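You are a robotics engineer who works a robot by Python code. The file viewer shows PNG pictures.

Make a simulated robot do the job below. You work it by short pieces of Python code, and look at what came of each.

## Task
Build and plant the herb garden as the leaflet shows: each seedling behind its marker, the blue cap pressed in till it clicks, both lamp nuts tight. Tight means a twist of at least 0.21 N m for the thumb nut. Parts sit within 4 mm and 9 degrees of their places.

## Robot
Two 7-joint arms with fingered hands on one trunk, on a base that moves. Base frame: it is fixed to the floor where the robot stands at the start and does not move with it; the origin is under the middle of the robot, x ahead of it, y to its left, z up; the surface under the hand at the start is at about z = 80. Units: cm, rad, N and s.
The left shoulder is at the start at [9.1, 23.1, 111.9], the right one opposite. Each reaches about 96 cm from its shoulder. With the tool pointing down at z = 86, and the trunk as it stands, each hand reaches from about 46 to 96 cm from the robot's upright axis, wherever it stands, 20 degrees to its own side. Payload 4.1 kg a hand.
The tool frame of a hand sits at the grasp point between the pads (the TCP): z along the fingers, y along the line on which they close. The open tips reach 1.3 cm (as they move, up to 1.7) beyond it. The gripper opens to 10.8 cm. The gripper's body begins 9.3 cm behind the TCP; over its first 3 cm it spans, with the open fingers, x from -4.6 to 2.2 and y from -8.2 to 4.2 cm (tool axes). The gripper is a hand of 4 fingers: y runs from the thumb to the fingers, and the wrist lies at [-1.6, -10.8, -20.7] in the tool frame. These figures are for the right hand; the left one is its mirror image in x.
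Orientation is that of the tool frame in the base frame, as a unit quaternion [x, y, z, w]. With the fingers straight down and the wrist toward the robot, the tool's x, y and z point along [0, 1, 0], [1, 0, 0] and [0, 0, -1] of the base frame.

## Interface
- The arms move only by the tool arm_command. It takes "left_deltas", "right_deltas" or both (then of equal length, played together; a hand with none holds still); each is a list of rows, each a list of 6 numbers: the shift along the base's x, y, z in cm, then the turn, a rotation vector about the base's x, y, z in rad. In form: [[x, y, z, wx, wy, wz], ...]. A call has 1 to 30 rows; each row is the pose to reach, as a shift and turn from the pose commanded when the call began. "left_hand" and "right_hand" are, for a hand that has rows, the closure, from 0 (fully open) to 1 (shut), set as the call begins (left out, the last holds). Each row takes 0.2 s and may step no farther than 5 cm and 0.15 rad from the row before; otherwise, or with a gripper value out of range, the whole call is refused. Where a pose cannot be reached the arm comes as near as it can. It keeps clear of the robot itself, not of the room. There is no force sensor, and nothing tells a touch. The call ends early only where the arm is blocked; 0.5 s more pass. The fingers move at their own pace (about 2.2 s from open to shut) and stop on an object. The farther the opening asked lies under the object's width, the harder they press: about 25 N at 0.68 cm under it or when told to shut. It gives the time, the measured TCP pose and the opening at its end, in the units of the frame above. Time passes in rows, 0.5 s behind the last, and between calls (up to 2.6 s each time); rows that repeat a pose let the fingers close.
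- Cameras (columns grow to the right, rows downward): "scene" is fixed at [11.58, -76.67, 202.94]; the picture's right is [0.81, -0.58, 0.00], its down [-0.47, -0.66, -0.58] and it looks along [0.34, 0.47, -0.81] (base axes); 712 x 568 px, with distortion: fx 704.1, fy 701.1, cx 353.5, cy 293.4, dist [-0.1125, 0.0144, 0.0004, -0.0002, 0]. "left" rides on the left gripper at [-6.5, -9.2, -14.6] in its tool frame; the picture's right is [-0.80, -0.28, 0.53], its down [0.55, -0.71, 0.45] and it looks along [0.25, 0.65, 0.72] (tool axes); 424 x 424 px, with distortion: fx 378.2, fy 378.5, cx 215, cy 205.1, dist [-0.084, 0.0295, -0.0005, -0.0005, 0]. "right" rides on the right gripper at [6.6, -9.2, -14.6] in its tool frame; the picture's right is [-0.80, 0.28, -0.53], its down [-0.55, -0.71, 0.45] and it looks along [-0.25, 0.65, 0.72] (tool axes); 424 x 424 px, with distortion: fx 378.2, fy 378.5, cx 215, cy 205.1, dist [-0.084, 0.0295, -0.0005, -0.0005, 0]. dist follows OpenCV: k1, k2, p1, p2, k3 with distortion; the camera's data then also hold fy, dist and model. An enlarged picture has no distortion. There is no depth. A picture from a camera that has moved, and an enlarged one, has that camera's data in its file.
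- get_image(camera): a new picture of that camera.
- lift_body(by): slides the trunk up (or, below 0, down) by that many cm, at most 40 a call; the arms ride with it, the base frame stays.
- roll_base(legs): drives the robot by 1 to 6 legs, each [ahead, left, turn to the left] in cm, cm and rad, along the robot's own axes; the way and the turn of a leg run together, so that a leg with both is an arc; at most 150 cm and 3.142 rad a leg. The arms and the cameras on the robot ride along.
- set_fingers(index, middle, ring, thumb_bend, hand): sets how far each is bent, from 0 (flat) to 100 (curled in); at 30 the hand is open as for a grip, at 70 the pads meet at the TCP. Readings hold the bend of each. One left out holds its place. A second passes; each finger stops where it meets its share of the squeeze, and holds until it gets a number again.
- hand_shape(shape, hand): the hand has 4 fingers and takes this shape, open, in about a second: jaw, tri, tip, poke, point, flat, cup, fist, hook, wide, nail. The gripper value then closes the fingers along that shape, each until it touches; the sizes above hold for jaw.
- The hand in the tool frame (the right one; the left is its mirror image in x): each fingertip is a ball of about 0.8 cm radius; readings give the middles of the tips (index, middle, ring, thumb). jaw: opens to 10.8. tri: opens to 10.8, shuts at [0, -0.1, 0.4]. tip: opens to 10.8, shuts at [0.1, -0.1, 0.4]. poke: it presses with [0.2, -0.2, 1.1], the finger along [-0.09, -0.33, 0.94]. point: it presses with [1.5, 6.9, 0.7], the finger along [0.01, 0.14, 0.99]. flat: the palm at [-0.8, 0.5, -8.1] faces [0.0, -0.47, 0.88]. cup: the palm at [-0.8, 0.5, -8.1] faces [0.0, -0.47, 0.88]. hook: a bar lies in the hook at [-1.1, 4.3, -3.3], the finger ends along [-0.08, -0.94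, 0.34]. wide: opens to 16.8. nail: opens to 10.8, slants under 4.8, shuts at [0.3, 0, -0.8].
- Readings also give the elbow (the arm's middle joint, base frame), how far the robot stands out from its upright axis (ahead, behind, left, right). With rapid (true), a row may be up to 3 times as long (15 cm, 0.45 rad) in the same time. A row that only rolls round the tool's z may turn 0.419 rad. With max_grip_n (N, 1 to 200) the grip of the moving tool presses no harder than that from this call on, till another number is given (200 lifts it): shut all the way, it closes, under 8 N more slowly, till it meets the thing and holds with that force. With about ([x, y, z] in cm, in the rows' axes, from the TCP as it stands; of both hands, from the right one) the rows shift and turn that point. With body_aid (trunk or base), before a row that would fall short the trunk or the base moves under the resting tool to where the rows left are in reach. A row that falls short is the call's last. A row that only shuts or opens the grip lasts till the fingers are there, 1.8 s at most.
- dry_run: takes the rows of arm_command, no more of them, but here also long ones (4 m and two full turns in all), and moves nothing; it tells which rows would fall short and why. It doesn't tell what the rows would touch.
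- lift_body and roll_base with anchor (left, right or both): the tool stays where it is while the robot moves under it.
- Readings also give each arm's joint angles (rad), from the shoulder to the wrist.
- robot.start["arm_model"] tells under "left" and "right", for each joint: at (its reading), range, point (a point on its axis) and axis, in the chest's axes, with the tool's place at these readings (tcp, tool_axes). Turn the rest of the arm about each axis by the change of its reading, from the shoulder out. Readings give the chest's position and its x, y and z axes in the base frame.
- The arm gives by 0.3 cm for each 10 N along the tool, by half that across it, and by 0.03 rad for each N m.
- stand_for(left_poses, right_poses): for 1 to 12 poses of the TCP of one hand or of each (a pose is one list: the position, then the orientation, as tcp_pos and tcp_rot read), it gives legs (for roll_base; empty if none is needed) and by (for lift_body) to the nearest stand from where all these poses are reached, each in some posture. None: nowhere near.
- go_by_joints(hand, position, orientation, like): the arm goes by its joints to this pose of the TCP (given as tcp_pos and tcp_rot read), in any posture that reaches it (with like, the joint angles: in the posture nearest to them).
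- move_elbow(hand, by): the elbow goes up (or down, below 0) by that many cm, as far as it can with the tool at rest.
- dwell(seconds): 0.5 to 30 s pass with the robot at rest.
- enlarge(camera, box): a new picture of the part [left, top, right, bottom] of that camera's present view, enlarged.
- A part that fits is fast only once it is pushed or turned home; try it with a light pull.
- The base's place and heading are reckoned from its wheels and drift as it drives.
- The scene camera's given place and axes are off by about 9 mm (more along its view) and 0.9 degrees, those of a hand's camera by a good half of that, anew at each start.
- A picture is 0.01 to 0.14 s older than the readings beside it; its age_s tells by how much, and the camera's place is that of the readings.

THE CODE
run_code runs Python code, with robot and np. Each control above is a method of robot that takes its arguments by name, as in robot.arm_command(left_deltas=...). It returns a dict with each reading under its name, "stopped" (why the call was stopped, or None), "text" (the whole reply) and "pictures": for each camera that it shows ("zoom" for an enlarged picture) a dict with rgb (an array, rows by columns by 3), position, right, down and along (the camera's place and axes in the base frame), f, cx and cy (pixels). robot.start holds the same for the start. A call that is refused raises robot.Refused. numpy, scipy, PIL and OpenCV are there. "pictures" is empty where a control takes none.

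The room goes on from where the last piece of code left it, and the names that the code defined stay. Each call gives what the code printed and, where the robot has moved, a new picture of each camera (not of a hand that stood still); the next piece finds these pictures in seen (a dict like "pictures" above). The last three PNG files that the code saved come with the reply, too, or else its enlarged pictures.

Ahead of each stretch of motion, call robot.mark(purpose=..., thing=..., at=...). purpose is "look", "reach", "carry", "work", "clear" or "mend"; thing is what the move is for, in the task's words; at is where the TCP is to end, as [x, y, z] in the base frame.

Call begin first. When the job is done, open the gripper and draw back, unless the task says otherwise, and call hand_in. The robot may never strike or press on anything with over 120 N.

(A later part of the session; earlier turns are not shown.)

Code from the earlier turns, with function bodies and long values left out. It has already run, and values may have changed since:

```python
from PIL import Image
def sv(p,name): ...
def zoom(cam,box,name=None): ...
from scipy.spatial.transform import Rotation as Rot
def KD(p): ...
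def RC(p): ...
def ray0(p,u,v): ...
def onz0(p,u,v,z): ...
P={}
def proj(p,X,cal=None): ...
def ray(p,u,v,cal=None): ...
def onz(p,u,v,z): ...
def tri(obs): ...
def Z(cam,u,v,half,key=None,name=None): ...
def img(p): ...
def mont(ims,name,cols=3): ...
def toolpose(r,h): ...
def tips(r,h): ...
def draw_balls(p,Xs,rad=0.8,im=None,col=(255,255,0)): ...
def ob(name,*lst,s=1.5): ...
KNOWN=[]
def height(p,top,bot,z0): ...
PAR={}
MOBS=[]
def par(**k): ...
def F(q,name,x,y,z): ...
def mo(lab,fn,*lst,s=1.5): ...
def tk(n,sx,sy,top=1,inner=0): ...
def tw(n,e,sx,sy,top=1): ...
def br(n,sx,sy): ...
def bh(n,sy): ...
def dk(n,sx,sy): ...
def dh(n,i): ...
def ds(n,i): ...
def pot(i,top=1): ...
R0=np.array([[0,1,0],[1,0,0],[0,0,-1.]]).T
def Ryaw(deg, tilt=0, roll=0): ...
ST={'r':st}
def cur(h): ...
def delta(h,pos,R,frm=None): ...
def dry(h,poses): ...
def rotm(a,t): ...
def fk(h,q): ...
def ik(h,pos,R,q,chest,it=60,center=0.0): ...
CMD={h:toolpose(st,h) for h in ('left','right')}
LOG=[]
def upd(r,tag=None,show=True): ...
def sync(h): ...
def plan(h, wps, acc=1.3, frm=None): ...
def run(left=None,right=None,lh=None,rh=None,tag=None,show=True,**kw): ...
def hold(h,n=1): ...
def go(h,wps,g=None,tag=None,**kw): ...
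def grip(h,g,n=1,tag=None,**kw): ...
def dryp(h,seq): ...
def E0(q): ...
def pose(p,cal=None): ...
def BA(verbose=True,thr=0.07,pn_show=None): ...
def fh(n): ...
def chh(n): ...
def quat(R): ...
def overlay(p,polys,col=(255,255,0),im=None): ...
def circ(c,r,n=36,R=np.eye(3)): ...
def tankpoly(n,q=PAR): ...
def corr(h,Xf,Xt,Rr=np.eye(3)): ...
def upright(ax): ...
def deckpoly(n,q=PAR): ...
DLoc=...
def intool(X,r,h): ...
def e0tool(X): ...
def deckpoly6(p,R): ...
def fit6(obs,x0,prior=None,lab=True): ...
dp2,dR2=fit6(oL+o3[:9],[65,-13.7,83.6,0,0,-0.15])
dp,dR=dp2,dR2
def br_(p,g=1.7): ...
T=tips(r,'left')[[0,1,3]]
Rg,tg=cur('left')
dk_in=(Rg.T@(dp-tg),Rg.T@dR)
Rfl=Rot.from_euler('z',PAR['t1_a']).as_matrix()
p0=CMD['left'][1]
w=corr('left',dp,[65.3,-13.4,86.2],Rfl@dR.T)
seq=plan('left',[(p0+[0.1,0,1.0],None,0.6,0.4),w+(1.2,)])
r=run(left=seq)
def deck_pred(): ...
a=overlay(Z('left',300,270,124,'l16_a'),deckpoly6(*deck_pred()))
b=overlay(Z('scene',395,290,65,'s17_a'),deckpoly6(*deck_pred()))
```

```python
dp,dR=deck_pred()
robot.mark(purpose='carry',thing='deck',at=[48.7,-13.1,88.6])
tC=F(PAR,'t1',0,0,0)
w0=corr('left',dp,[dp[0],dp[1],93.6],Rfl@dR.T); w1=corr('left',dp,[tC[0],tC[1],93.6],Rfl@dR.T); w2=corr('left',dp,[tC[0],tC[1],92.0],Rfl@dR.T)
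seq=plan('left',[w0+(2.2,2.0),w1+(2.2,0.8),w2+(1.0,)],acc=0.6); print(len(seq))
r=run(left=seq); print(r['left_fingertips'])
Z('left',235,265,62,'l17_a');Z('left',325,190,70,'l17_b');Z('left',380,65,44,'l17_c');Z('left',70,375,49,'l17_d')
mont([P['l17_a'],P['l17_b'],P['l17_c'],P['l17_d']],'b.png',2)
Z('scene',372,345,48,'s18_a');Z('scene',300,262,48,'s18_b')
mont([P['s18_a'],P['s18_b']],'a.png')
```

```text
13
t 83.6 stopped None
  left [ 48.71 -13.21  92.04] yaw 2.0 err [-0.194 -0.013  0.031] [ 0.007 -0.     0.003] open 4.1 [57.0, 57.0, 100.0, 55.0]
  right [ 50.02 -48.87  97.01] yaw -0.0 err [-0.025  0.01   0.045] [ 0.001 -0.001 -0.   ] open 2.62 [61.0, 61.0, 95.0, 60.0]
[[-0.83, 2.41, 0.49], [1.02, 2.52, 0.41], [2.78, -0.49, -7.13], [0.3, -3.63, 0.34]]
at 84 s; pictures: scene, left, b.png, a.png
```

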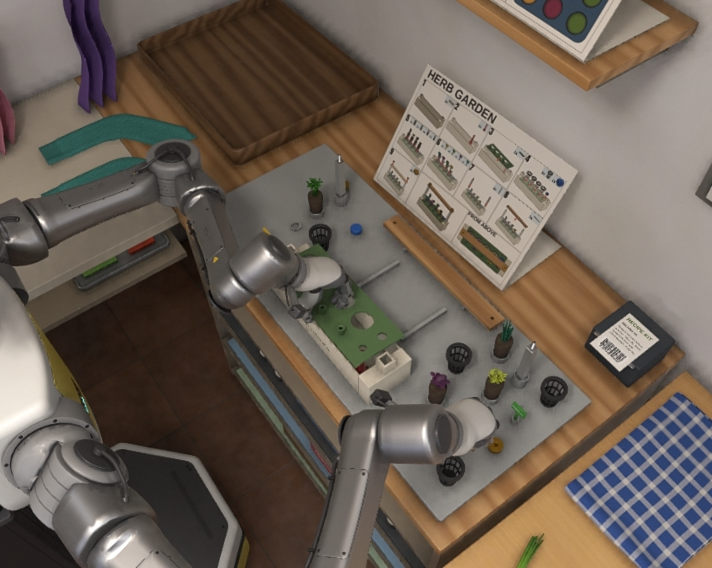

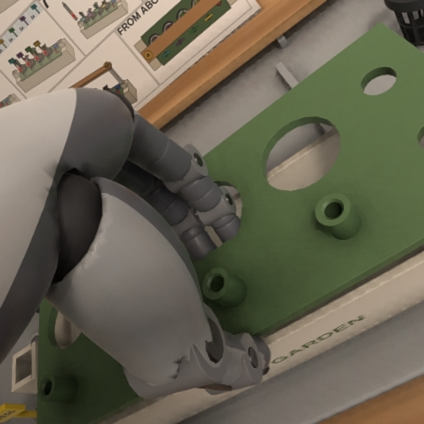

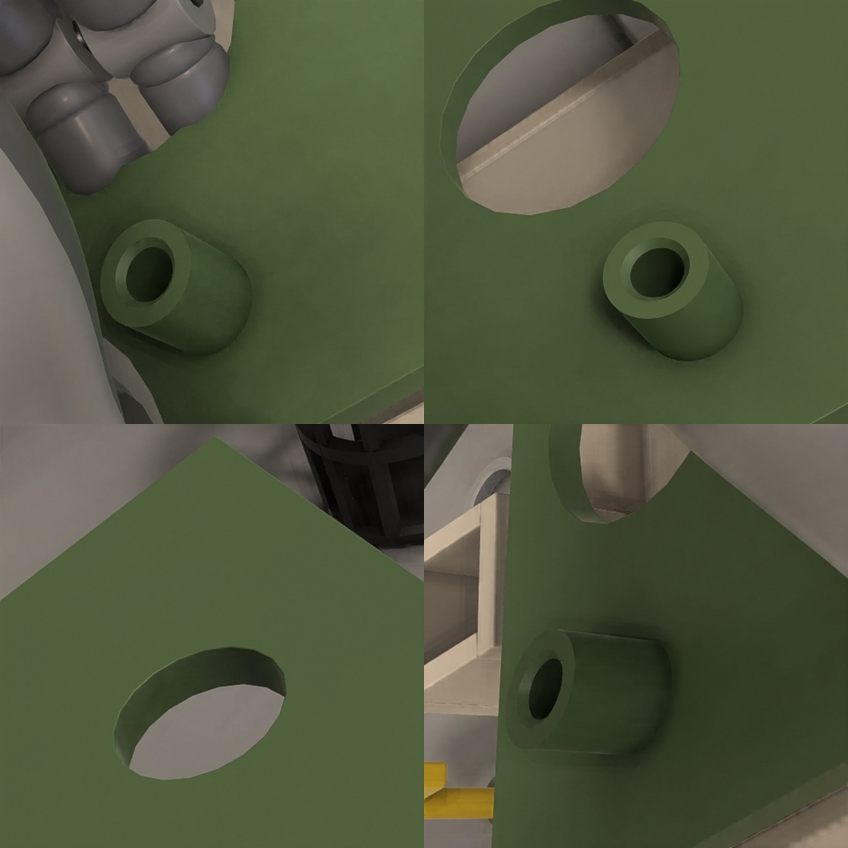

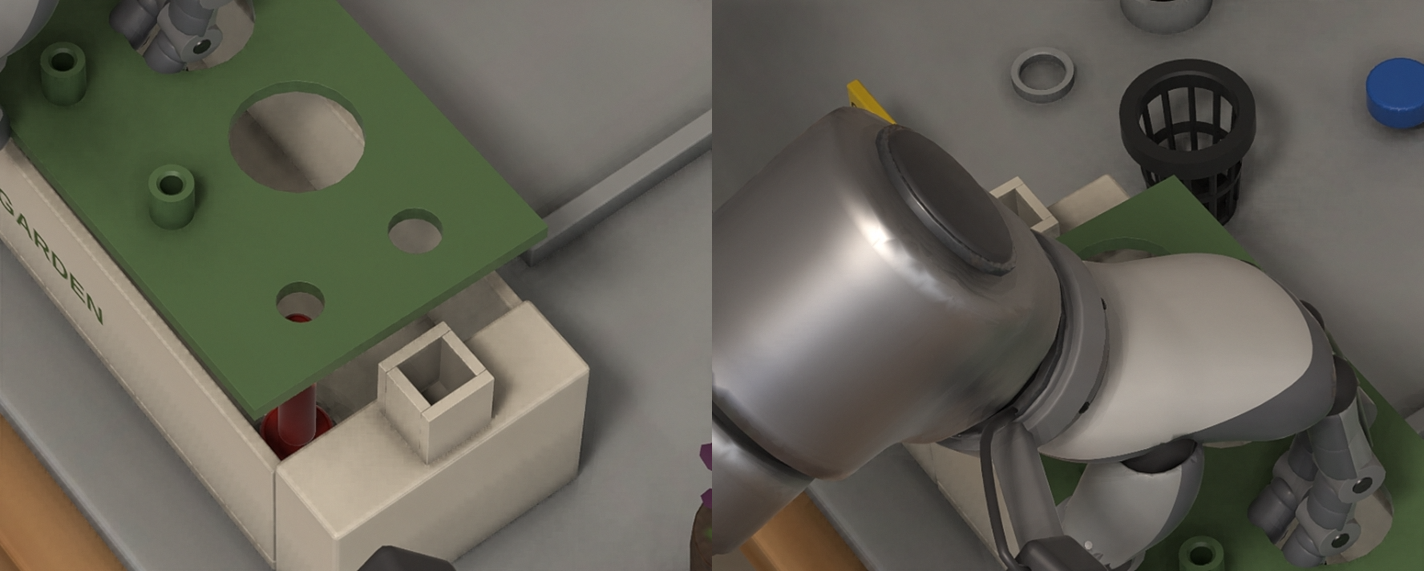

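```python
oL=[('l17_a',145.5,273.5,DLoc['s2'],0.7),('l17_b',231.5,270,DLoc['s3'],0.7),('l17_c',215,13,DLoc['FR']),('l17_c',200,289,DLoc['ch'],0.8),('l17_d',117,265,DLoc['s0'],0.7)]
oS=[('s18_a',63,61,DLoc['s2'],0.7),('s18_a',171.5,185,DLoc['s3'],0.7),('s18_a',297,136.5,DLoc['h3'],2.03),('s18_a',415,230.5,DLoc['ch'],0.8),('s18_a',300.5,302,DLoc['fh'],0.72),('s18_a',548,229,DLoc['FR']),('s18_a',253,409,DLoc['NR']),('s18_b',462,176,DLoc['FL'])]
x0=[51.4,-12.1,92,0,0,0.026]
dpL,dRL=fit6(oL,x0); dpS,dRS=fit6(oS,x0); dp,dR=fit6(oL+oS,x0)
print('tank',tC,np.degrees(PAR['t1_a']))
print('fh',dp+dR@DLoc['fh'],'float',onz(P['s6_a'],297,327,90.3),onz(P['s6_a'],297,327,90.45), 'socket',F(PAR,'t1',-2.2,-11.6,0))
mont([overlay(P['l17_d'],tankpoly('t1')),overlay(P['l17_b'],tankpoly('t1'))],'a.png')
```

```text
pos [ 51.23  -12.233  92.162] rot deg [-2.036  2.686  1.251] sd [0.034 0.021 0.032] [0.268 0.571 0.14 ] res [-0. -0.  0.  0. -0.  0. -0. -0.  0. -0.]
pos [ 51.339 -12.259  92.083] rot deg [-1.746  2.724  1.382] sd [0.121 0.184 0.325] [0.272 0.428 0.108] res [-0.01 -0.02 -0.   -0.04 -0.01  0.04  0.01  0.04 -0.    0.02 -0.02 -0.06  0.02  0.02  0.01  0.  ]
pos [ 51.305 -12.266  92.123] rot deg [-1.756  2.612  1.407] sd [0.021 0.017 0.03 ] [0.116 0.266 0.084] res [ 0.04 -0.08  0.03 -0.06 -0.02  0.02 -0.01 -0.02  0.03 -0.07 -0.03 -0.02 -0.03 -0.03 -0.04  0.04 -0.01  0.03 -0.02  0.02 -0.03 -0.07  0.01  0.02 -0.02 -0.01]
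tank [ 51.382 -12.097   0.   ] 1.4734530728100317
fh [ 49.406 -23.913  92.573] float [ 49.602 -23.479  90.3  ] [ 49.552 -23.551  90.45 ] socket [ 49.481 -23.75    0.   ]
at 84 s; pictures: a.png
```

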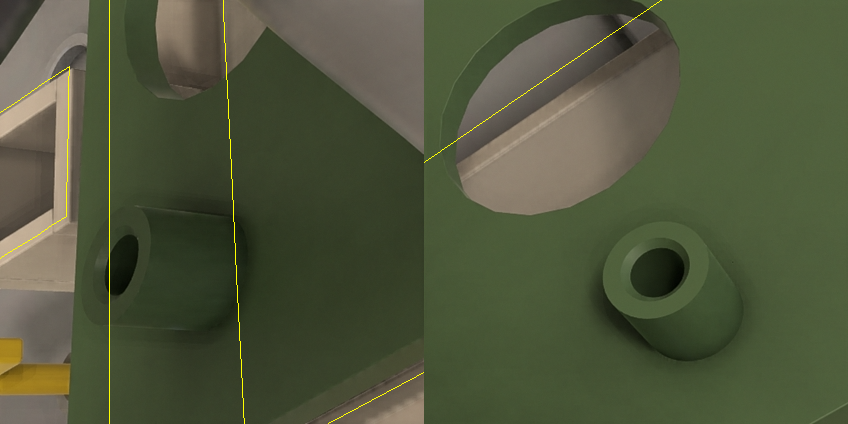

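```python
Rr=Rfl@dR.T; tg_=np.array([51.40,-12.06,0])
w1=corr('left',dp,tg_+[0,0,91.6],Rr); w2=corr('left',dp,tg_+[0,0,89.8],Rr)
r=go('left',[w1+(0.9,0.2),w2+(0.5,)]); print(r['left_fingertips'])
Z('left',235,265,62,'l18_a');Z('left',325,190,70,'l18_b');Z('left',380,65,44,'l18_c');Z('left',70,375,49,'l18_d')
mont([P['l18_a'],P['l18_b'],P['l18_c'],P['l18_d']],'b.png',2)
Z('scene',372,345,48,'s19_a');Z('scene',300,262,48,'s19_b')
mont([P['s19_a'],P['s19_b']],'a.png')
```

```text
t 86.1 stopped None
  left [ 48.68 -12.85  89.4 ] yaw 2.0 err [-0.329  0.138 -0.148] [0.006 0.005 0.003] open 4.1 [57.0, 57.0, 100.0, 55.0]
  right [ 50.03 -48.89  97.01] yaw -0.0 err [-0.015 -0.01   0.045] [ 0.001 -0.001 -0.   ] open 2.62 [61.0, 61.0, 95.0, 60.0]
[[-0.83, 2.41, 0.49], [1.02, 2.52, 0.41], [2.78, -0.49, -7.13], [0.3, -3.63, 0.34]]
at 86 s; pictures: scene, left, b.png, a.png
```

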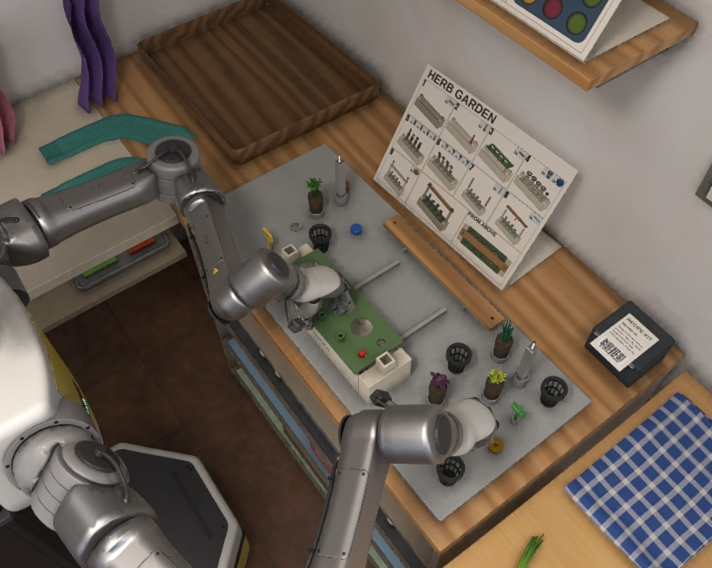

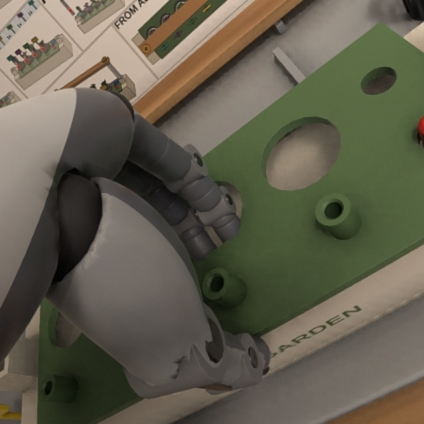

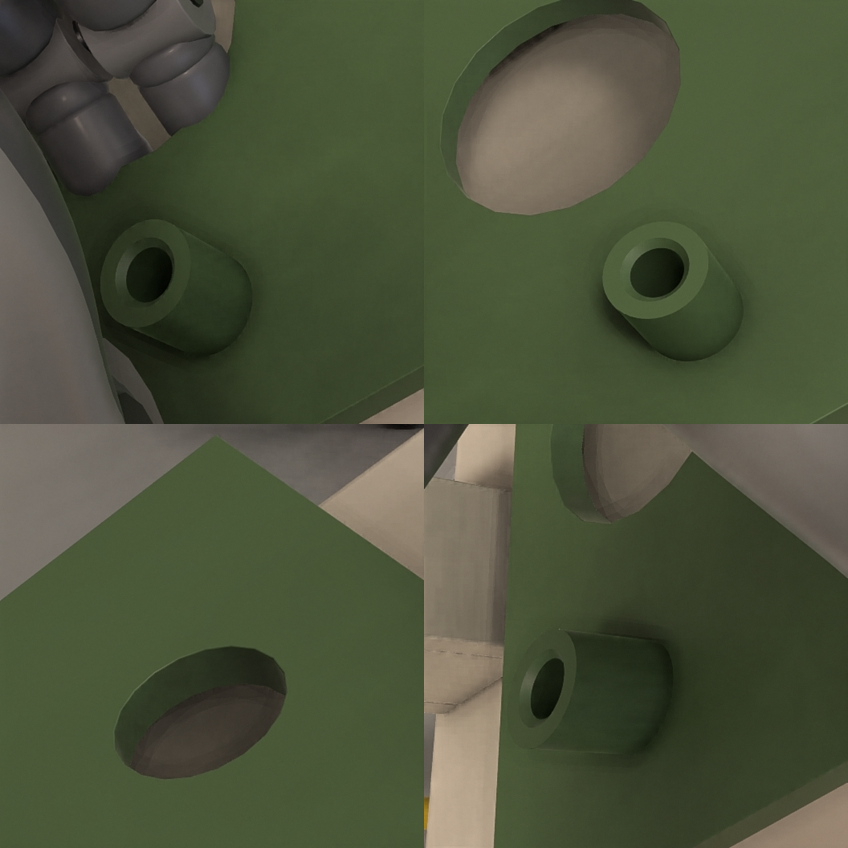

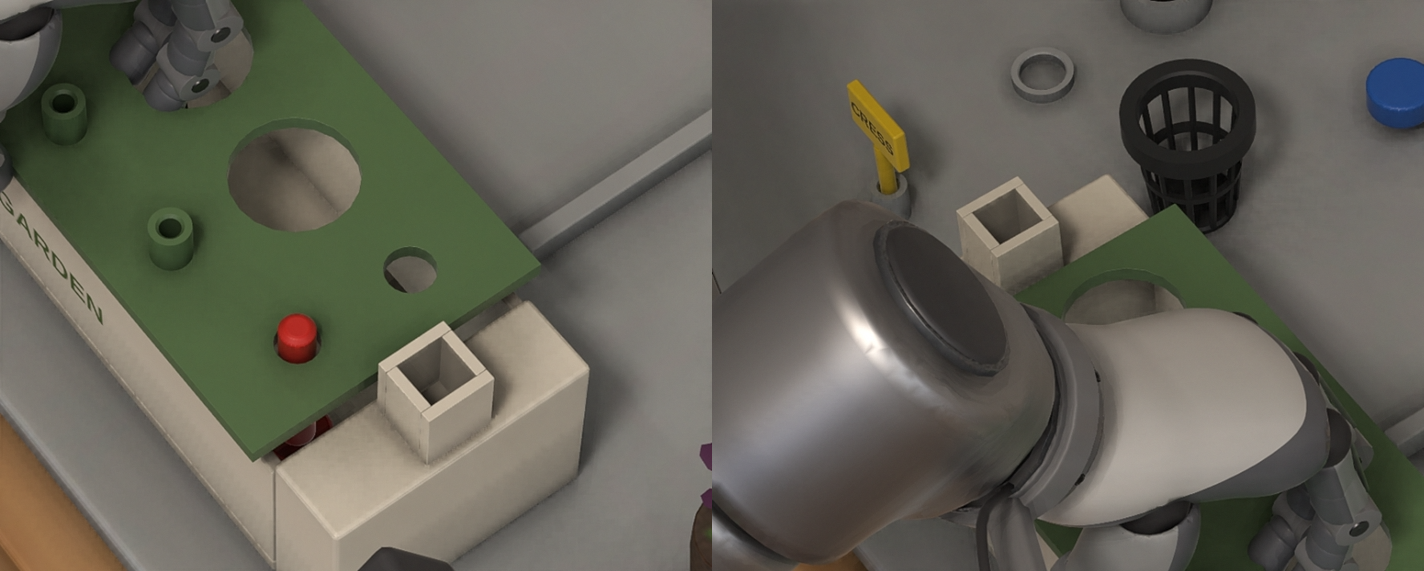

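```python
oL=[('l18_a',145.5,273.5,DLoc['s2'],0.7),('l18_b',231,270,DLoc['s3'],0.7),('l18_c',216,11,DLoc['FR']),('l18_c',200.5,288,DLoc['ch'],0.8),('l18_d',119,264,DLoc['s0'],0.7)]
oS=[('s19_a',64,102,DLoc['s2'],0.7),('s19_a',170.5,227,DLoc['s3'],0.7),('s19_a',294.5,174.5,DLoc['h3'],2.03),('s19_a',410.5,270,DLoc['ch'],0.8),('s19_a',541,266,DLoc['FR']),('s19_a',251,452,DLoc['NR']),('s19_b',464,204,DLoc['FL'])]
dp,dR=fit6(oL+oS,[51.4,-12.1,89.7,0,0,0.026])
Rr=Rfl@dR.T; tg_=np.array([51.39,-12.09,0])
w1=corr('left',dp,tg_+[0,0,89.3],Rr); w2=corr('left',dp,tg_+[0,0,88.55],Rr)
r=go('left',[w1+(0.5,0.1),w2+(0.4,)]); print(r['left_fingertips'])
Z('scene',372,345,48,'s20_a');Z('scene',300,262,48,'s20_b')
mont([P['s20_a'],P['s20_b']],'a.png')
```

```text
pos [ 51.4   -12.021  89.607] rot deg [-0.288  0.047  1.271] sd [0.021 0.017 0.029] [0.123 0.273 0.084] res [-0.   -0.05 -0.01 -0.03 -0.05  0.01 -0.04 -0.02 -0.01 -0.06 -0.03  0.03 -0.03  0.03 -0.02  0.05 -0.01  0.02 -0.03 -0.04  0.    0.04  0.    0.02]
t 87.9 stopped None
  left [ 48.83 -12.95  88.52] yaw 2.0 err [-0.173  0.115  0.035] [ 0.001  0.005 -0.001] open 4.13 [57.0, 58.0, 100.0, 55.0]
  right [ 50.03 -48.89  97.01] yaw -0.0 err [-0.015 -0.01   0.045] [ 0.001 -0.001 -0.   ] open 2.62 [61.0, 61.0, 95.0, 60.0]
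[[-0.83, 2.41, 0.49], [0.9, 2.53, 0.41], [2.78, -0.49, -7.13], [0.3, -3.63, 0.34]]
at 88 s; pictures: scene, left, a.png
```

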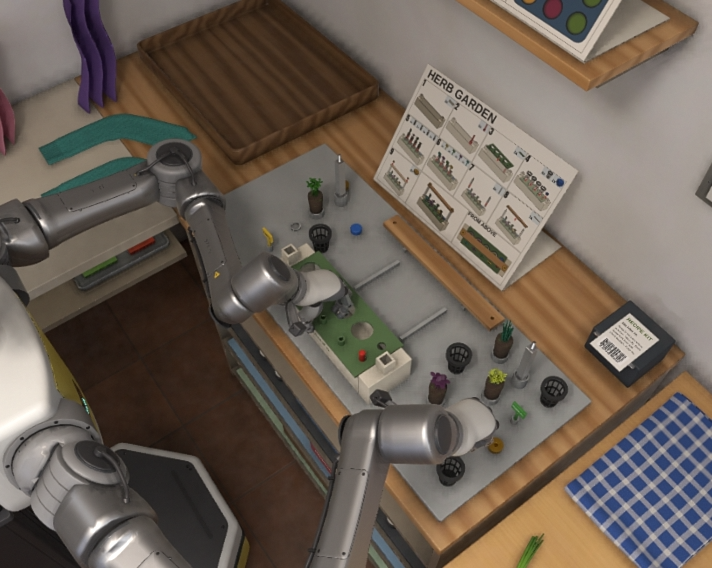

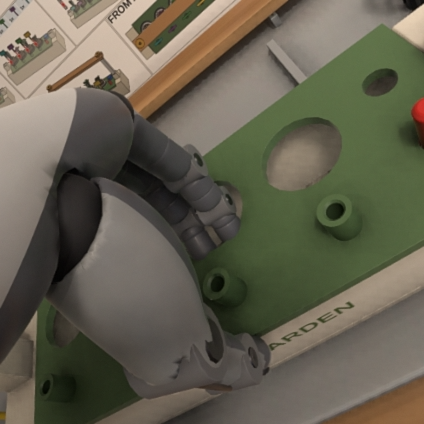

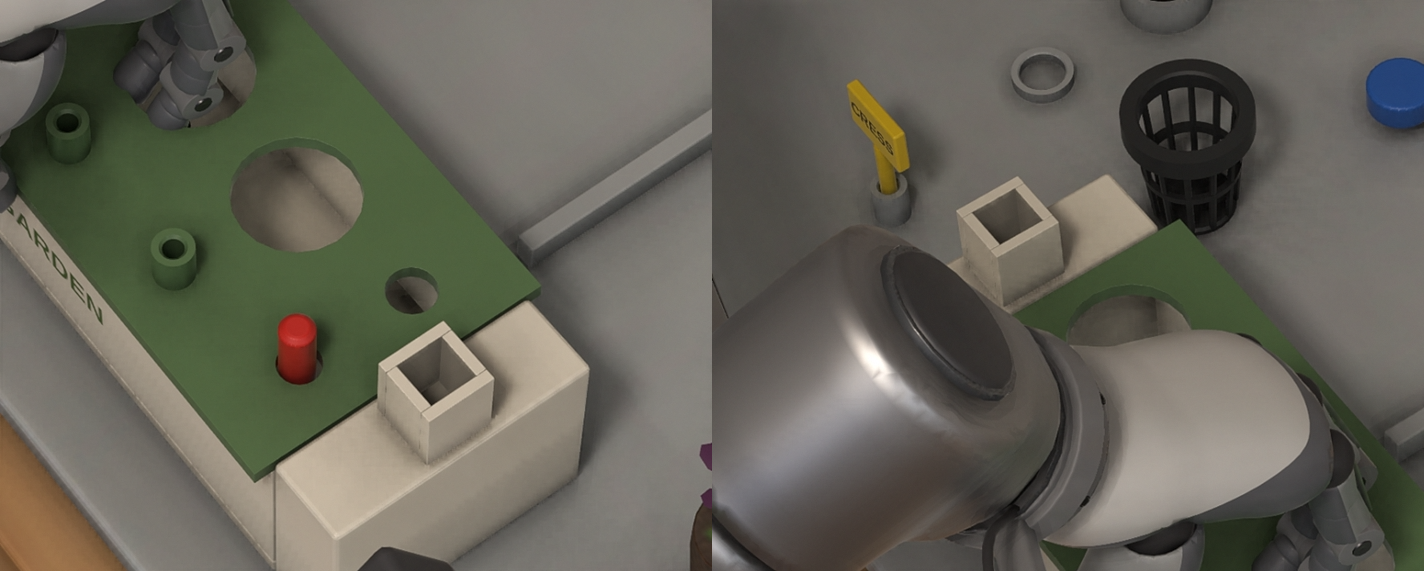

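```python
oS=[('s20_a',68,121,DLoc['s2'],0.7),('s20_a',173.5,247,DLoc['s3'],0.7),('s20_a',297,195,DLoc['h3'],2.03),('s20_a',411.5,290.5,DLoc['ch'],0.8),('s20_a',541,286,DLoc['FR']),('s20_a',254,472,DLoc['NR']),('s20_b',468,219,DLoc['FL'])]
P['tmp_l']=dict(seen['left'],cam='left')
oL=[('tmp_l',217,285,DLoc['s2'],0.7),('tmp_l',334.5,210,DLoc['s3'],0.7),('tmp_l',380.5,82,DLoc['ch'],0.8),('tmp_l',383,25,DLoc['FR'])]
dp,dR=fit6(oL+oS,[51.4,-12.1,88.7,0,0,0.026])
robot.mark(purpose='clear',thing='deck',at=[48.9,-13,94])
r=grip('left',0.39,max_grip_n=200)
p0=CMD['left'][1]
r=go('left',[(p0+[0,0,2],None,1.2,0.5),(p0+[0,0,7],None,2.5)])
Z('scene',372,345,48,'s21_a');Z('scene',310,275,48,'s21_b')
mont([P['s21_a'],P['s21_b']],'a.png')
Z('left',260,265,62,'l19_a');Z('left',335,200,70,'l19_b');Z('left',375,115,49,'l19_c');Z('left',100,375,49,'l19_d')
mont([P['l19_a'],P['l19_b'],P['l19_c'],P['l19_d']],'b.png',2)
```

```text
pos [ 51.419 -12.139  88.702] rot deg [0.562 0.232 1.181] sd [0.024 0.019 0.043] [0.16  0.293 0.093] res [-0.02 -0.09  0.01 -0.01 -0.02  0.03 -0.05 -0.03 -0.02  0.   -0.01  0.01 -0.02  0.01  0.01  0.02 -0.   -0.   -0.02  0.04  0.01  0.02]
t 89.5 stopped None
  left [ 48.82 -12.99  88.56] yaw 2.0 err [-0.183  0.075  0.075] [-0.001  0.004 -0.001] open 6.73 [45.0, 46.0, 95.0, 45.0]
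  right [ 50.03 -48.89  97.01] yaw -0.0 err [-0.015 -0.01   0.045] [ 0.001 -0.001 -0.   ] open 2.62 [61.0, 61.0, 95.0, 60.0]
t 90.9 stopped None
  left [ 48.76 -13.03  95.68] yaw 2.1 err [-0.243  0.035  0.195] [0.001 0.003 0.001] open 6.66 [45.0, 46.0, 95.0, 45.0]
  right [ 50.03 -48.91  97.04] yaw -0.0 err [-0.015 -0.03   0.075] [ 0.001 -0.001 -0.   ] open 2.62 [61.0, 61.0, 95.0, 60.0]
at 91 s; pictures: scene, left, a.png, b.png
```

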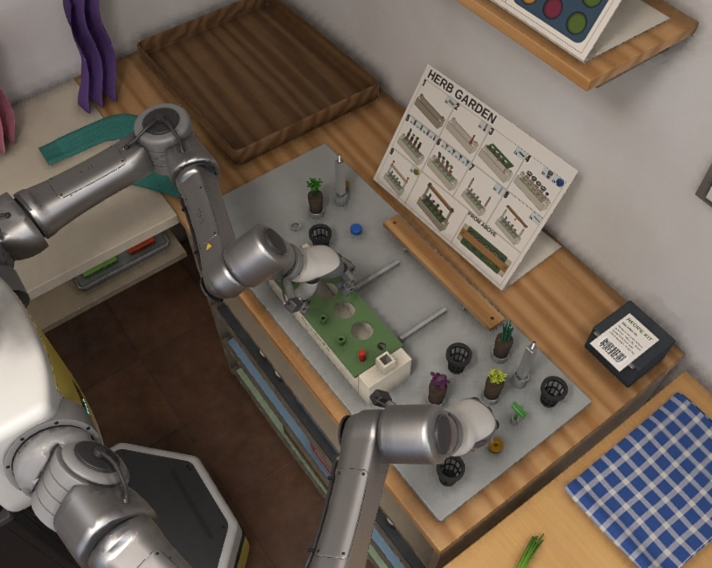

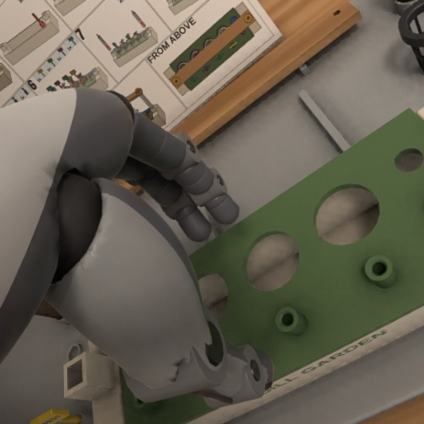

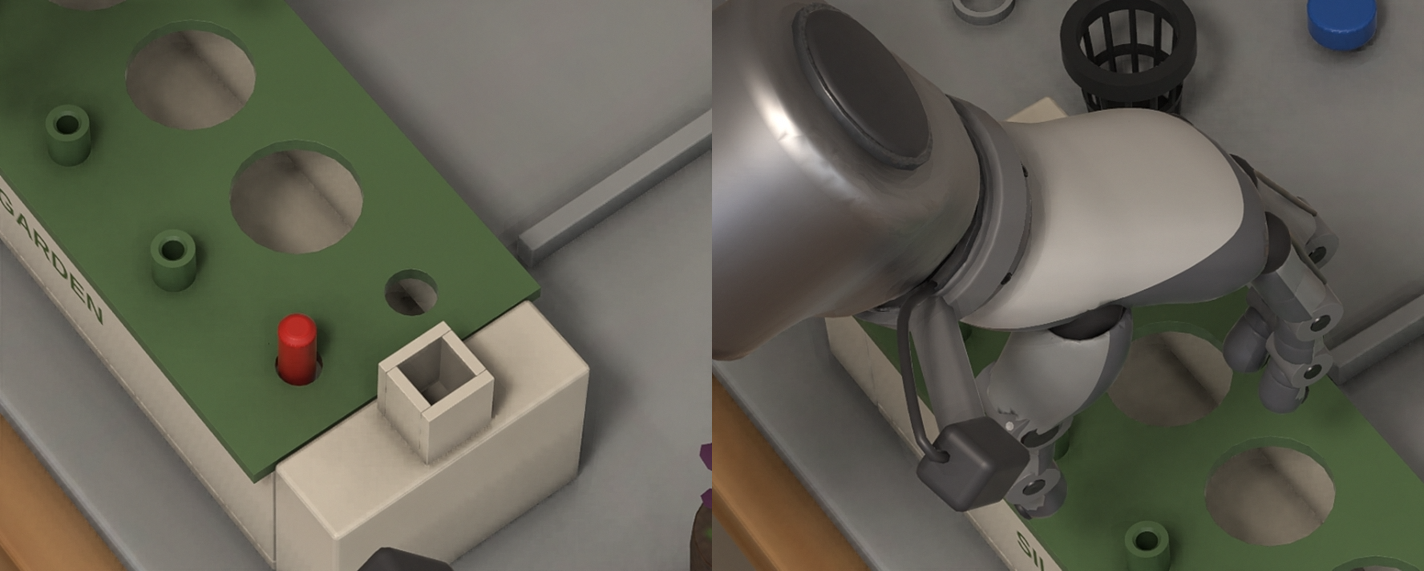

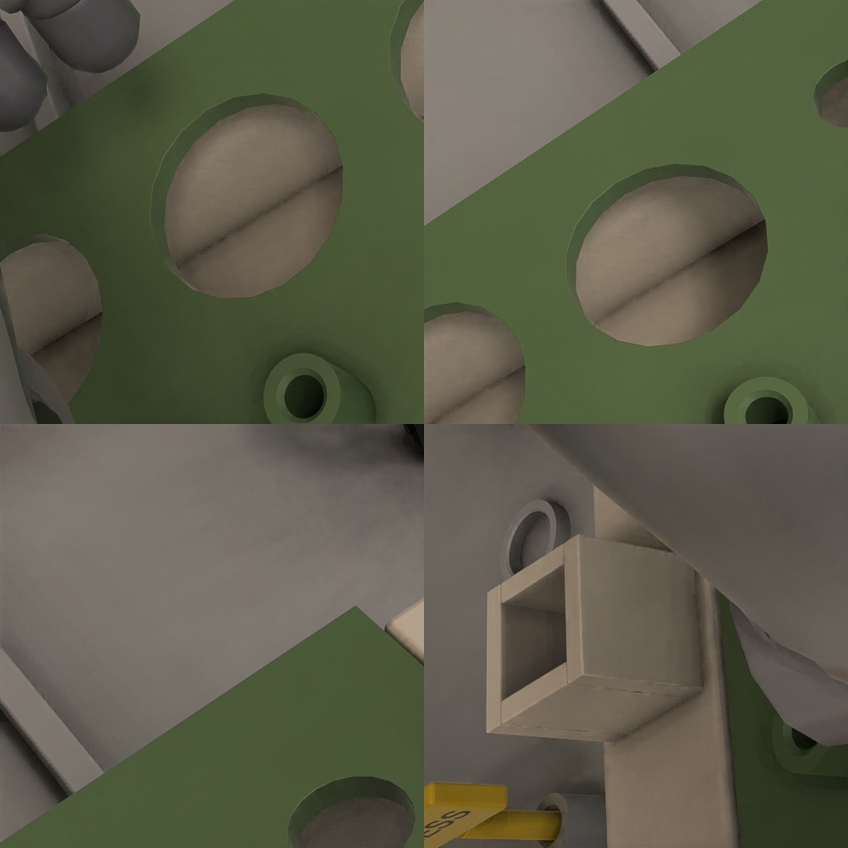

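```python
def debias(p,u,v,X,r):
    qq=proj(P[p],circ(X,r,72)); b=(qq.max(0)+qq.min(0))/2-proj(P[p],X); return u-b[0],v-b[1]
for i,(n,fn,p,u,v,s) in enumerate(MOBS):
    if n in ('dh','deckH1') or n.startswith('pot'):
        rad=2.03 if not n.startswith('pot') else (1.75 if p in ('r1_c','r1_e','r1_f','l2_b','r4_c','l2_d') else 2.45)
        MOBS[i]=(n+'_',fn,p,*debias(p,u,v,fn(PAR),rad),s)
MOBS[:]=[m for m in MOBS if m[2]!='r0_a']
par(d1_x=51.42,d1_y=-12.12,d1_a=0.022,DZ1=(7.12,0.3))
def d1(kind,i=0):
    if kind=='h': return lambda q:F(q,'d1',q['DHx'],q['DHy']-i*q['DP'],q['zm']+q['DZ1'])
    if kind=='s': return lambda q:F(q,'d1',q['DSx'],q['DHy']-i*q['DP'],q['zm']+q['DZ1']+q['DSh'])
    if kind=='c': return lambda q:F(q,'d1',q['CHx'],q['CHy'],q['zm']+q['DZ1'])
    if kind=='k': return lambda q:F(q,'d1',i[0]*q['DW']/2,i[1]*q['DL']/2,q['zm']+q['DZ1'])
def moc(lab,fn,p,u,v,rad,s=2): mo(lab,fn,(p,*debias(p,u,v,fn(PAR),rad)),s=s)
mo('s',d1('s',2),('s21_a',68,123),('s21_b',435,540),('l19_a',302,397));mo('s',d1('s',3),('s21_a',173,249))
moc('h',d1('h',2),'s21_a',190.5,74,2.03);moc('h',d1('h',3),'s21_a',296.5,196.5,2.03);moc('h',d1('h',2),'s21_b',557.5,491,2.03);moc('h',d1('h',2),'l19_a',247,196,2.03,3);moc('h',d1('h',3),'l19_b',243.5,255,2.03,3)
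mo('c',d1('c'),('s21_a',411,292.5));mo('k',d1('k',(1,-1)),('s21_a',541,288),('l19_c',356,181),s=2);mo('k',d1('k',(-1,-1)),('s21_a',254,473),s=2)
for (sx,sy),uv in {(1,1):(63,167),(1,-1):(155,110),(-1,-1):(158,257),(-1,1):(62,309)}.items(): mo('tw1',tw('t1',1,sx,sy),('l19_d',*uv),s=3)
r4=[l for l in LOG if abs(l['time']-75.1)<0.06][0]; T=tips(r4,'left')
KNOWN.append(('l13_a',160,52,T[0],0.05));KNOWN.append(('l13_a',67,110,T[1],0.05))
BA(thr=0.14); zm=PAR['zm']
CMD['left']=(CMD['left'][0],CMD['left'][1]+np.array([-0.23,0.07,0.02]))
```

```text
cost 72.6 404
scene [0.725 0.283 2.147] [-0.644 -0.976 -0.046] sd [0.171 0.197 0.14 ] [0.085 0.073 0.062]
left [-0.591  0.224  0.116] [-0.008 -0.546 -0.417] sd [0.052 0.045 0.068] [0.063 0.059 0.075]
right [-0.09  -0.31   0.758] [ 0.266 -0.047 -0.229] sd [0.053 0.051 0.076] [0.085 0.087 0.074]
zm=81.441(0.10), t0_x=60.215(0.04), t0_y=27.427(0.05), t0_a=-1.554(0.00), TL=34.258(0.07), TW=9.847(0.05), TH=7.096(0.08), TB=3.115(0.04), TS=2.425(0.02), TT=2.874(0.04), HS=31.169(0.04), b0_x=76.893(0.06), b0_y=-13.465(0.03), b0_a=0.026(0.00), BZ=2.444(0.10), BL=34.269(0.06), BW=3.932(0.06), d0_x=65.911(0.04), d0_y=-13.765(0.03), d0_a=0.026(0.00), DZ=2.179(0.09), DL=27.680(0.04), DW=11.148(0.04), DHx=1.402(0.03), DHy=10.799(0.03), DP=5.800(0.01), DSx=-3.388(0.03), DSh=1.457(0.04), PH=5.185(0.10), p0_x=60.447(0.06), p0_y=7.229(0.06), p1_x=50.026(0.07), p1_y=-49.006(0.06), p2_x=75.064(0.11), p2_y=-48.206(0.07), p3_x=65.440(0.08), p3_y=-32.549(0.05), e_x=0.017(0.03), e_y=-0.124(0.07), e_a=0.003(0.00), FHx=-2.197(0.04), FHy=-11.601(0.03), CHx=2.189(0.04), CHy=-11.589(0.03), t1_x=51.400(0.03), t1_y=-12.107(0.04), t1_a=0.026(0.00), d1_x=51.407(0.06), d1_y=-12.216(0.05), d1_a=0.019(0.00), DZ1=7.177(0.11)
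cap [69.163  6.351 83.016] [0.065 0.065 0.123]
leafBR [ 85.321 -23.682  80.524] [0.187 0.095 0.214]
leafframeBR [ 85.471 -22.819  81.376] [0.119 0.066 0.141]
nutR [ 60.604 -49.496  82.676] [0.078 0.053 0.111]
floatTop [ 60.232 -42.386  89.962] [0.083 0.049 0.121]
studR [ 73.202 -42.028  96.152] [0.098 0.05  0.096]
basilTL [ 54.912 -41.002  87.263] [0.067 0.053 0.11 ]
chivesTL [ 50.42  -40.126  87.26 ] [0.072 0.058 0.114]
ring [59.165 15.648 81.871] [0.045 0.058 0.084]
cressM [51.234 13.348 87.222] [0.058 0.073 0.097]
('tw1', 'l3_a', (343, 254), array([ 0.151, -0.036]))
('tw1', 'l19_d', (63, 167), array([-0.007,  0.163]))
('tw1', 'l19_d', (155, 110), array([-0.076,  0.16 ]))
('known', 's_rhand', (546, 194), array([0.171, 0.08 ]))
('known', 's_rhand', (137, 386), array([ 0.129, -0.145]))
('known', 's1_rhand', (564, 224), array([0.097, 0.163]))
at 91 s; pictures: none, as the robot has not moved
```

```python
def potgrip(i,yaw):
    R=Ryaw(yaw); c=pot(i)(PAR); return c+[0,0,0.08]-0.07*R[:,1],R
gl,Rl=potgrip(0,-30); gr,Rr_=potgrip(1,30)
robot.mark(purpose='reach',thing='net pots',at=[float(x) for x in gl])
sL=plan('left',[(gl+[0,0,9],Rl,3.5,3),(gl,None,1.8)])
sR=plan('right',[(gr+[0,0,5],Rr_,2.0,2),(gr,None,1.5)])
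print(len(sL),len(sR))
r=run(left=sL,right=sR,lh=0.39,rh=0.39)
def potpoly(c): return [circ(c,2.45),circ(c,1.75)]
a=overlay(Z('left',225,290,110,'l20_a'),potpoly(pot(0)(PAR))); b=overlay(Z('right',205,290,110,'r20_a'),potpoly(pot(1)(PAR)))
mont([draw_balls(P['l20_a'],tips(r,'left')[[0,1,3]],0.72,im=a,col=(255,0,255)),draw_balls(P['r20_a'],tips(r,'right')[[0,1,3]],0.72,im=b,col=(255,0,255))],'a.png')
Z('scene',320,295,65,'s22_a','b.png')
```

```text
13 12
t 93.8 stopped None
  left [60.43  7.3  86.67] yaw -29.5 err [ 0.043  0.036 -0.036] [0.003 0.002 0.009] open 6.65 [45.0, 46.0, 95.0, 45.0]
  right [ 49.98 -49.01  86.58] yaw 30.0 err [ 0.014  0.031 -0.126] [ 0.004 -0.005 -0.   ] open 6.52 [46.0, 46.0, 95.0, 46.0]
at 94 s; pictures: scene, right, left, a.png, b.png
```

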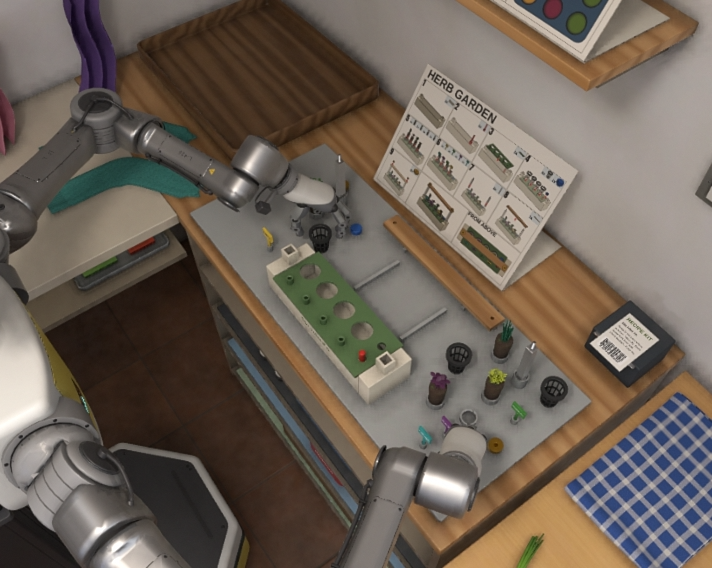

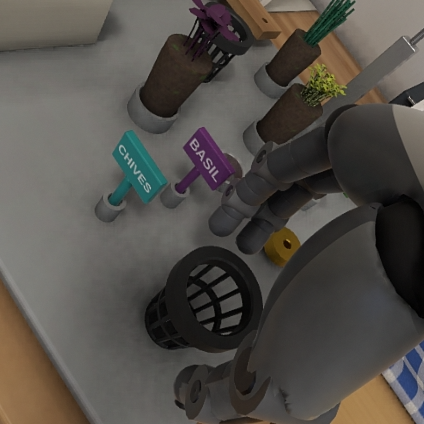

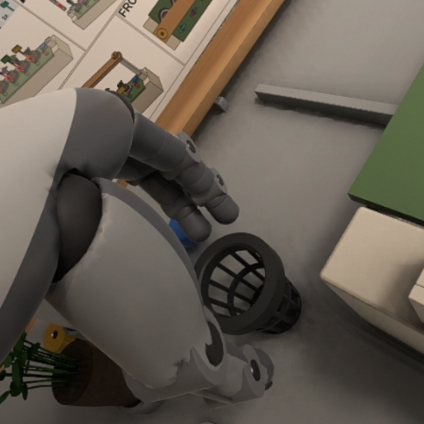

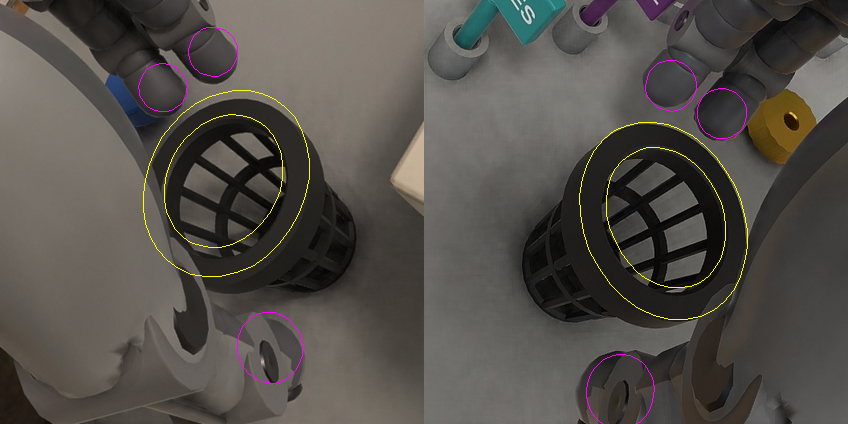

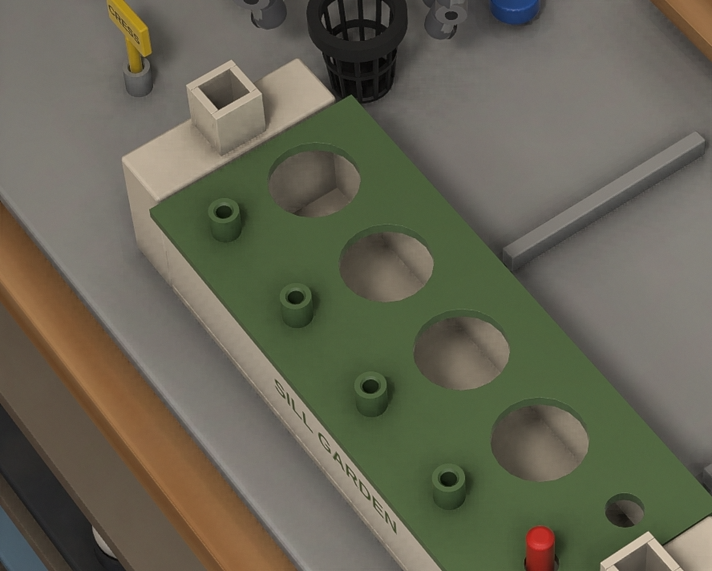

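```python
r=ST['r']; rP=r
Z('scene',325,228,40,'s23_a'); a=draw_balls(P['s23_a'],tips(r,'left')[[0,1,3]],0.72,col=(255,0,255)); overlay(P['s23_a'],potpoly(pot(0)(PAR)),im=a).save('a.png')
print(proj(P['s23_a'],tips(r,'left')))
Z('left',245,285,60,'l21_a');Z('left',372,235,52,'l21_b');Z('left',60,370,54,'l21_c')
Z('right',130,175,52,'r21_a');Z('right',200,165,48,'r21_b');Z('right',210,298,62,'r21_c')
mont([P['l21_a'],overlay(P['l21_b'],tankpoly('t1')),P['l21_c'],P['r21_a'],P['r21_b'],P['r21_c']],'b.png')
Z('scene',305,280,48,'s23_b','c.png')
```

```text
[[458.717 342.679]
 [451.901 295.071]
 [275.625 115.752]
 [181.691 326.955]]
at 94 s; pictures: a.png, b.png, c.png
```

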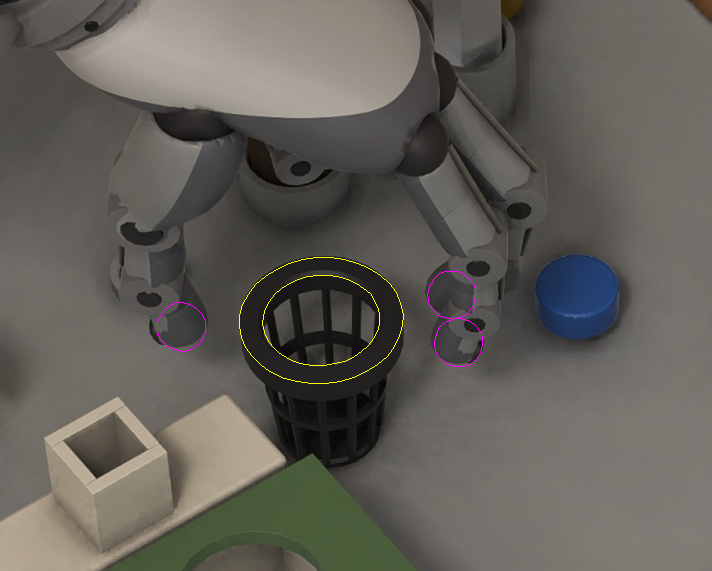

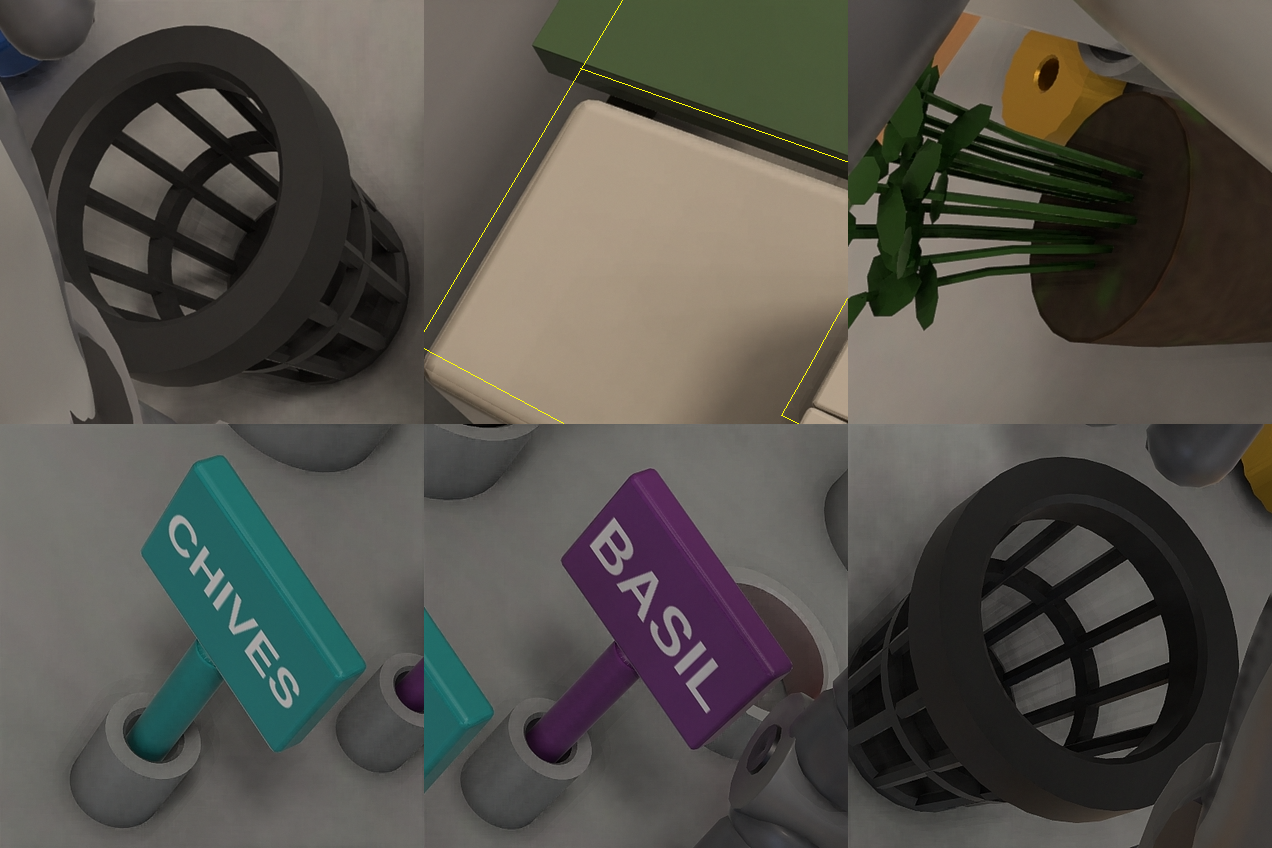

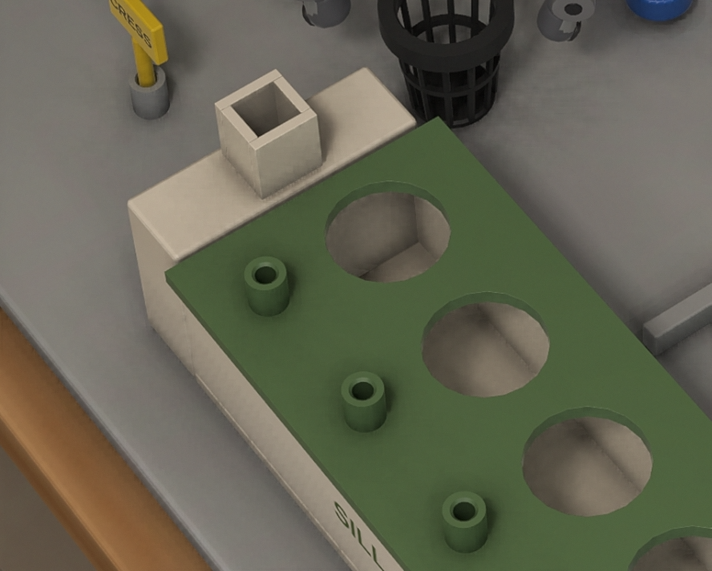

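```python
mo('s',d1('s',0),('s23_b',266,273));mo('s',d1('s',1),('s23_b',363,389));mo('s',d1('s',2),('s23_b',464.5,509))
moc('h',d1('h',0),'s23_b',388,231.5,2.03);moc('h',d1('h',1),'s23_b',486,344,2.03);moc('h',d1('h',2),'s23_b',587.5,461,2.03)
mo('k',d1('k',(1,1)),('s23_b',438,116),('l21_b',109,46),s=2);mo('k',d1('k',(-1,1)),('s23_b',165,270),s=2)
moc('pot0',pot(0),'l21_a',172,192,1.85,4);moc('pot1',pot(1),'r21_c',238,205,1.85,4)
ob('nutL',('l21_c',200,73),s=3)
ob('chivesTL',('r21_a',219,31),s=4);ob('basilTL',('r21_b',229,45),s=4)
BA(verbose=False,thr=0.16); zm=PAR['zm']; print({k:round(PAR[k],3) for k in ('zm','d1_x','d1_y','d1_a','DZ1','PH')})
r=run(left=hold('left'),right=hold('right'),lh=1,rh=1,max_grip_n=8); print(r['left_fingertips'],r['right_fingertips'])
```

```text
cost 83.4 430
scene [0.733 0.274 2.131] [-0.651 -0.98  -0.046] sd [0.169 0.192 0.136] [0.083 0.072 0.059]
left [-0.607  0.197  0.142] [-0.065 -0.52  -0.401] sd [0.048 0.043 0.066] [0.06  0.054 0.072]
right [-0.062 -0.31   0.773] [ 0.244 -0.111 -0.218] sd [0.051 0.05  0.074] [0.082 0.085 0.071]
('tw1', 'l19_d', (63, 167), array([-0.006,  0.169]))
('tw1', 'l19_d', (155, 110), array([-0.073,  0.166]))
('k', 'l21_b', (109, 46), array([-0.044, -0.213]))
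('known', 's_rhand', (546, 194), array([0.164, 0.072]))
{'zm': 81.431, 'd1_x': 51.406, 'd1_y': -12.175, 'd1_a': 0.021, 'DZ1': 7.127, 'PH': 5.113}
t 95.3 stopped None
  left [60.45  7.27 86.72] yaw -29.5 err [0.063 0.006 0.014] [0.006 0.001 0.009] open 4.28 [55.0, 55.0, 96.0, 53.0]
  right [ 49.98 -49.04  86.57] yaw 30.0 err [ 0.014  0.001 -0.136] [ 0.004 -0.005 -0.   ] open 4.36 [55.0, 54.0, 97.0, 53.0]
[[-0.88, 2.64, 0.46], [0.87, 2.79, 0.39], [2.67, -0.76, -6.19], [0.36, -3.12, 0.29]] [[0.91, 2.82, 0.41], [-1.05, 2.88, 0.47], [-2.66, -0.73, -6.15], [-0.2, -3.0, 0.31]]
at 95 s; pictures: scene, right, left
```

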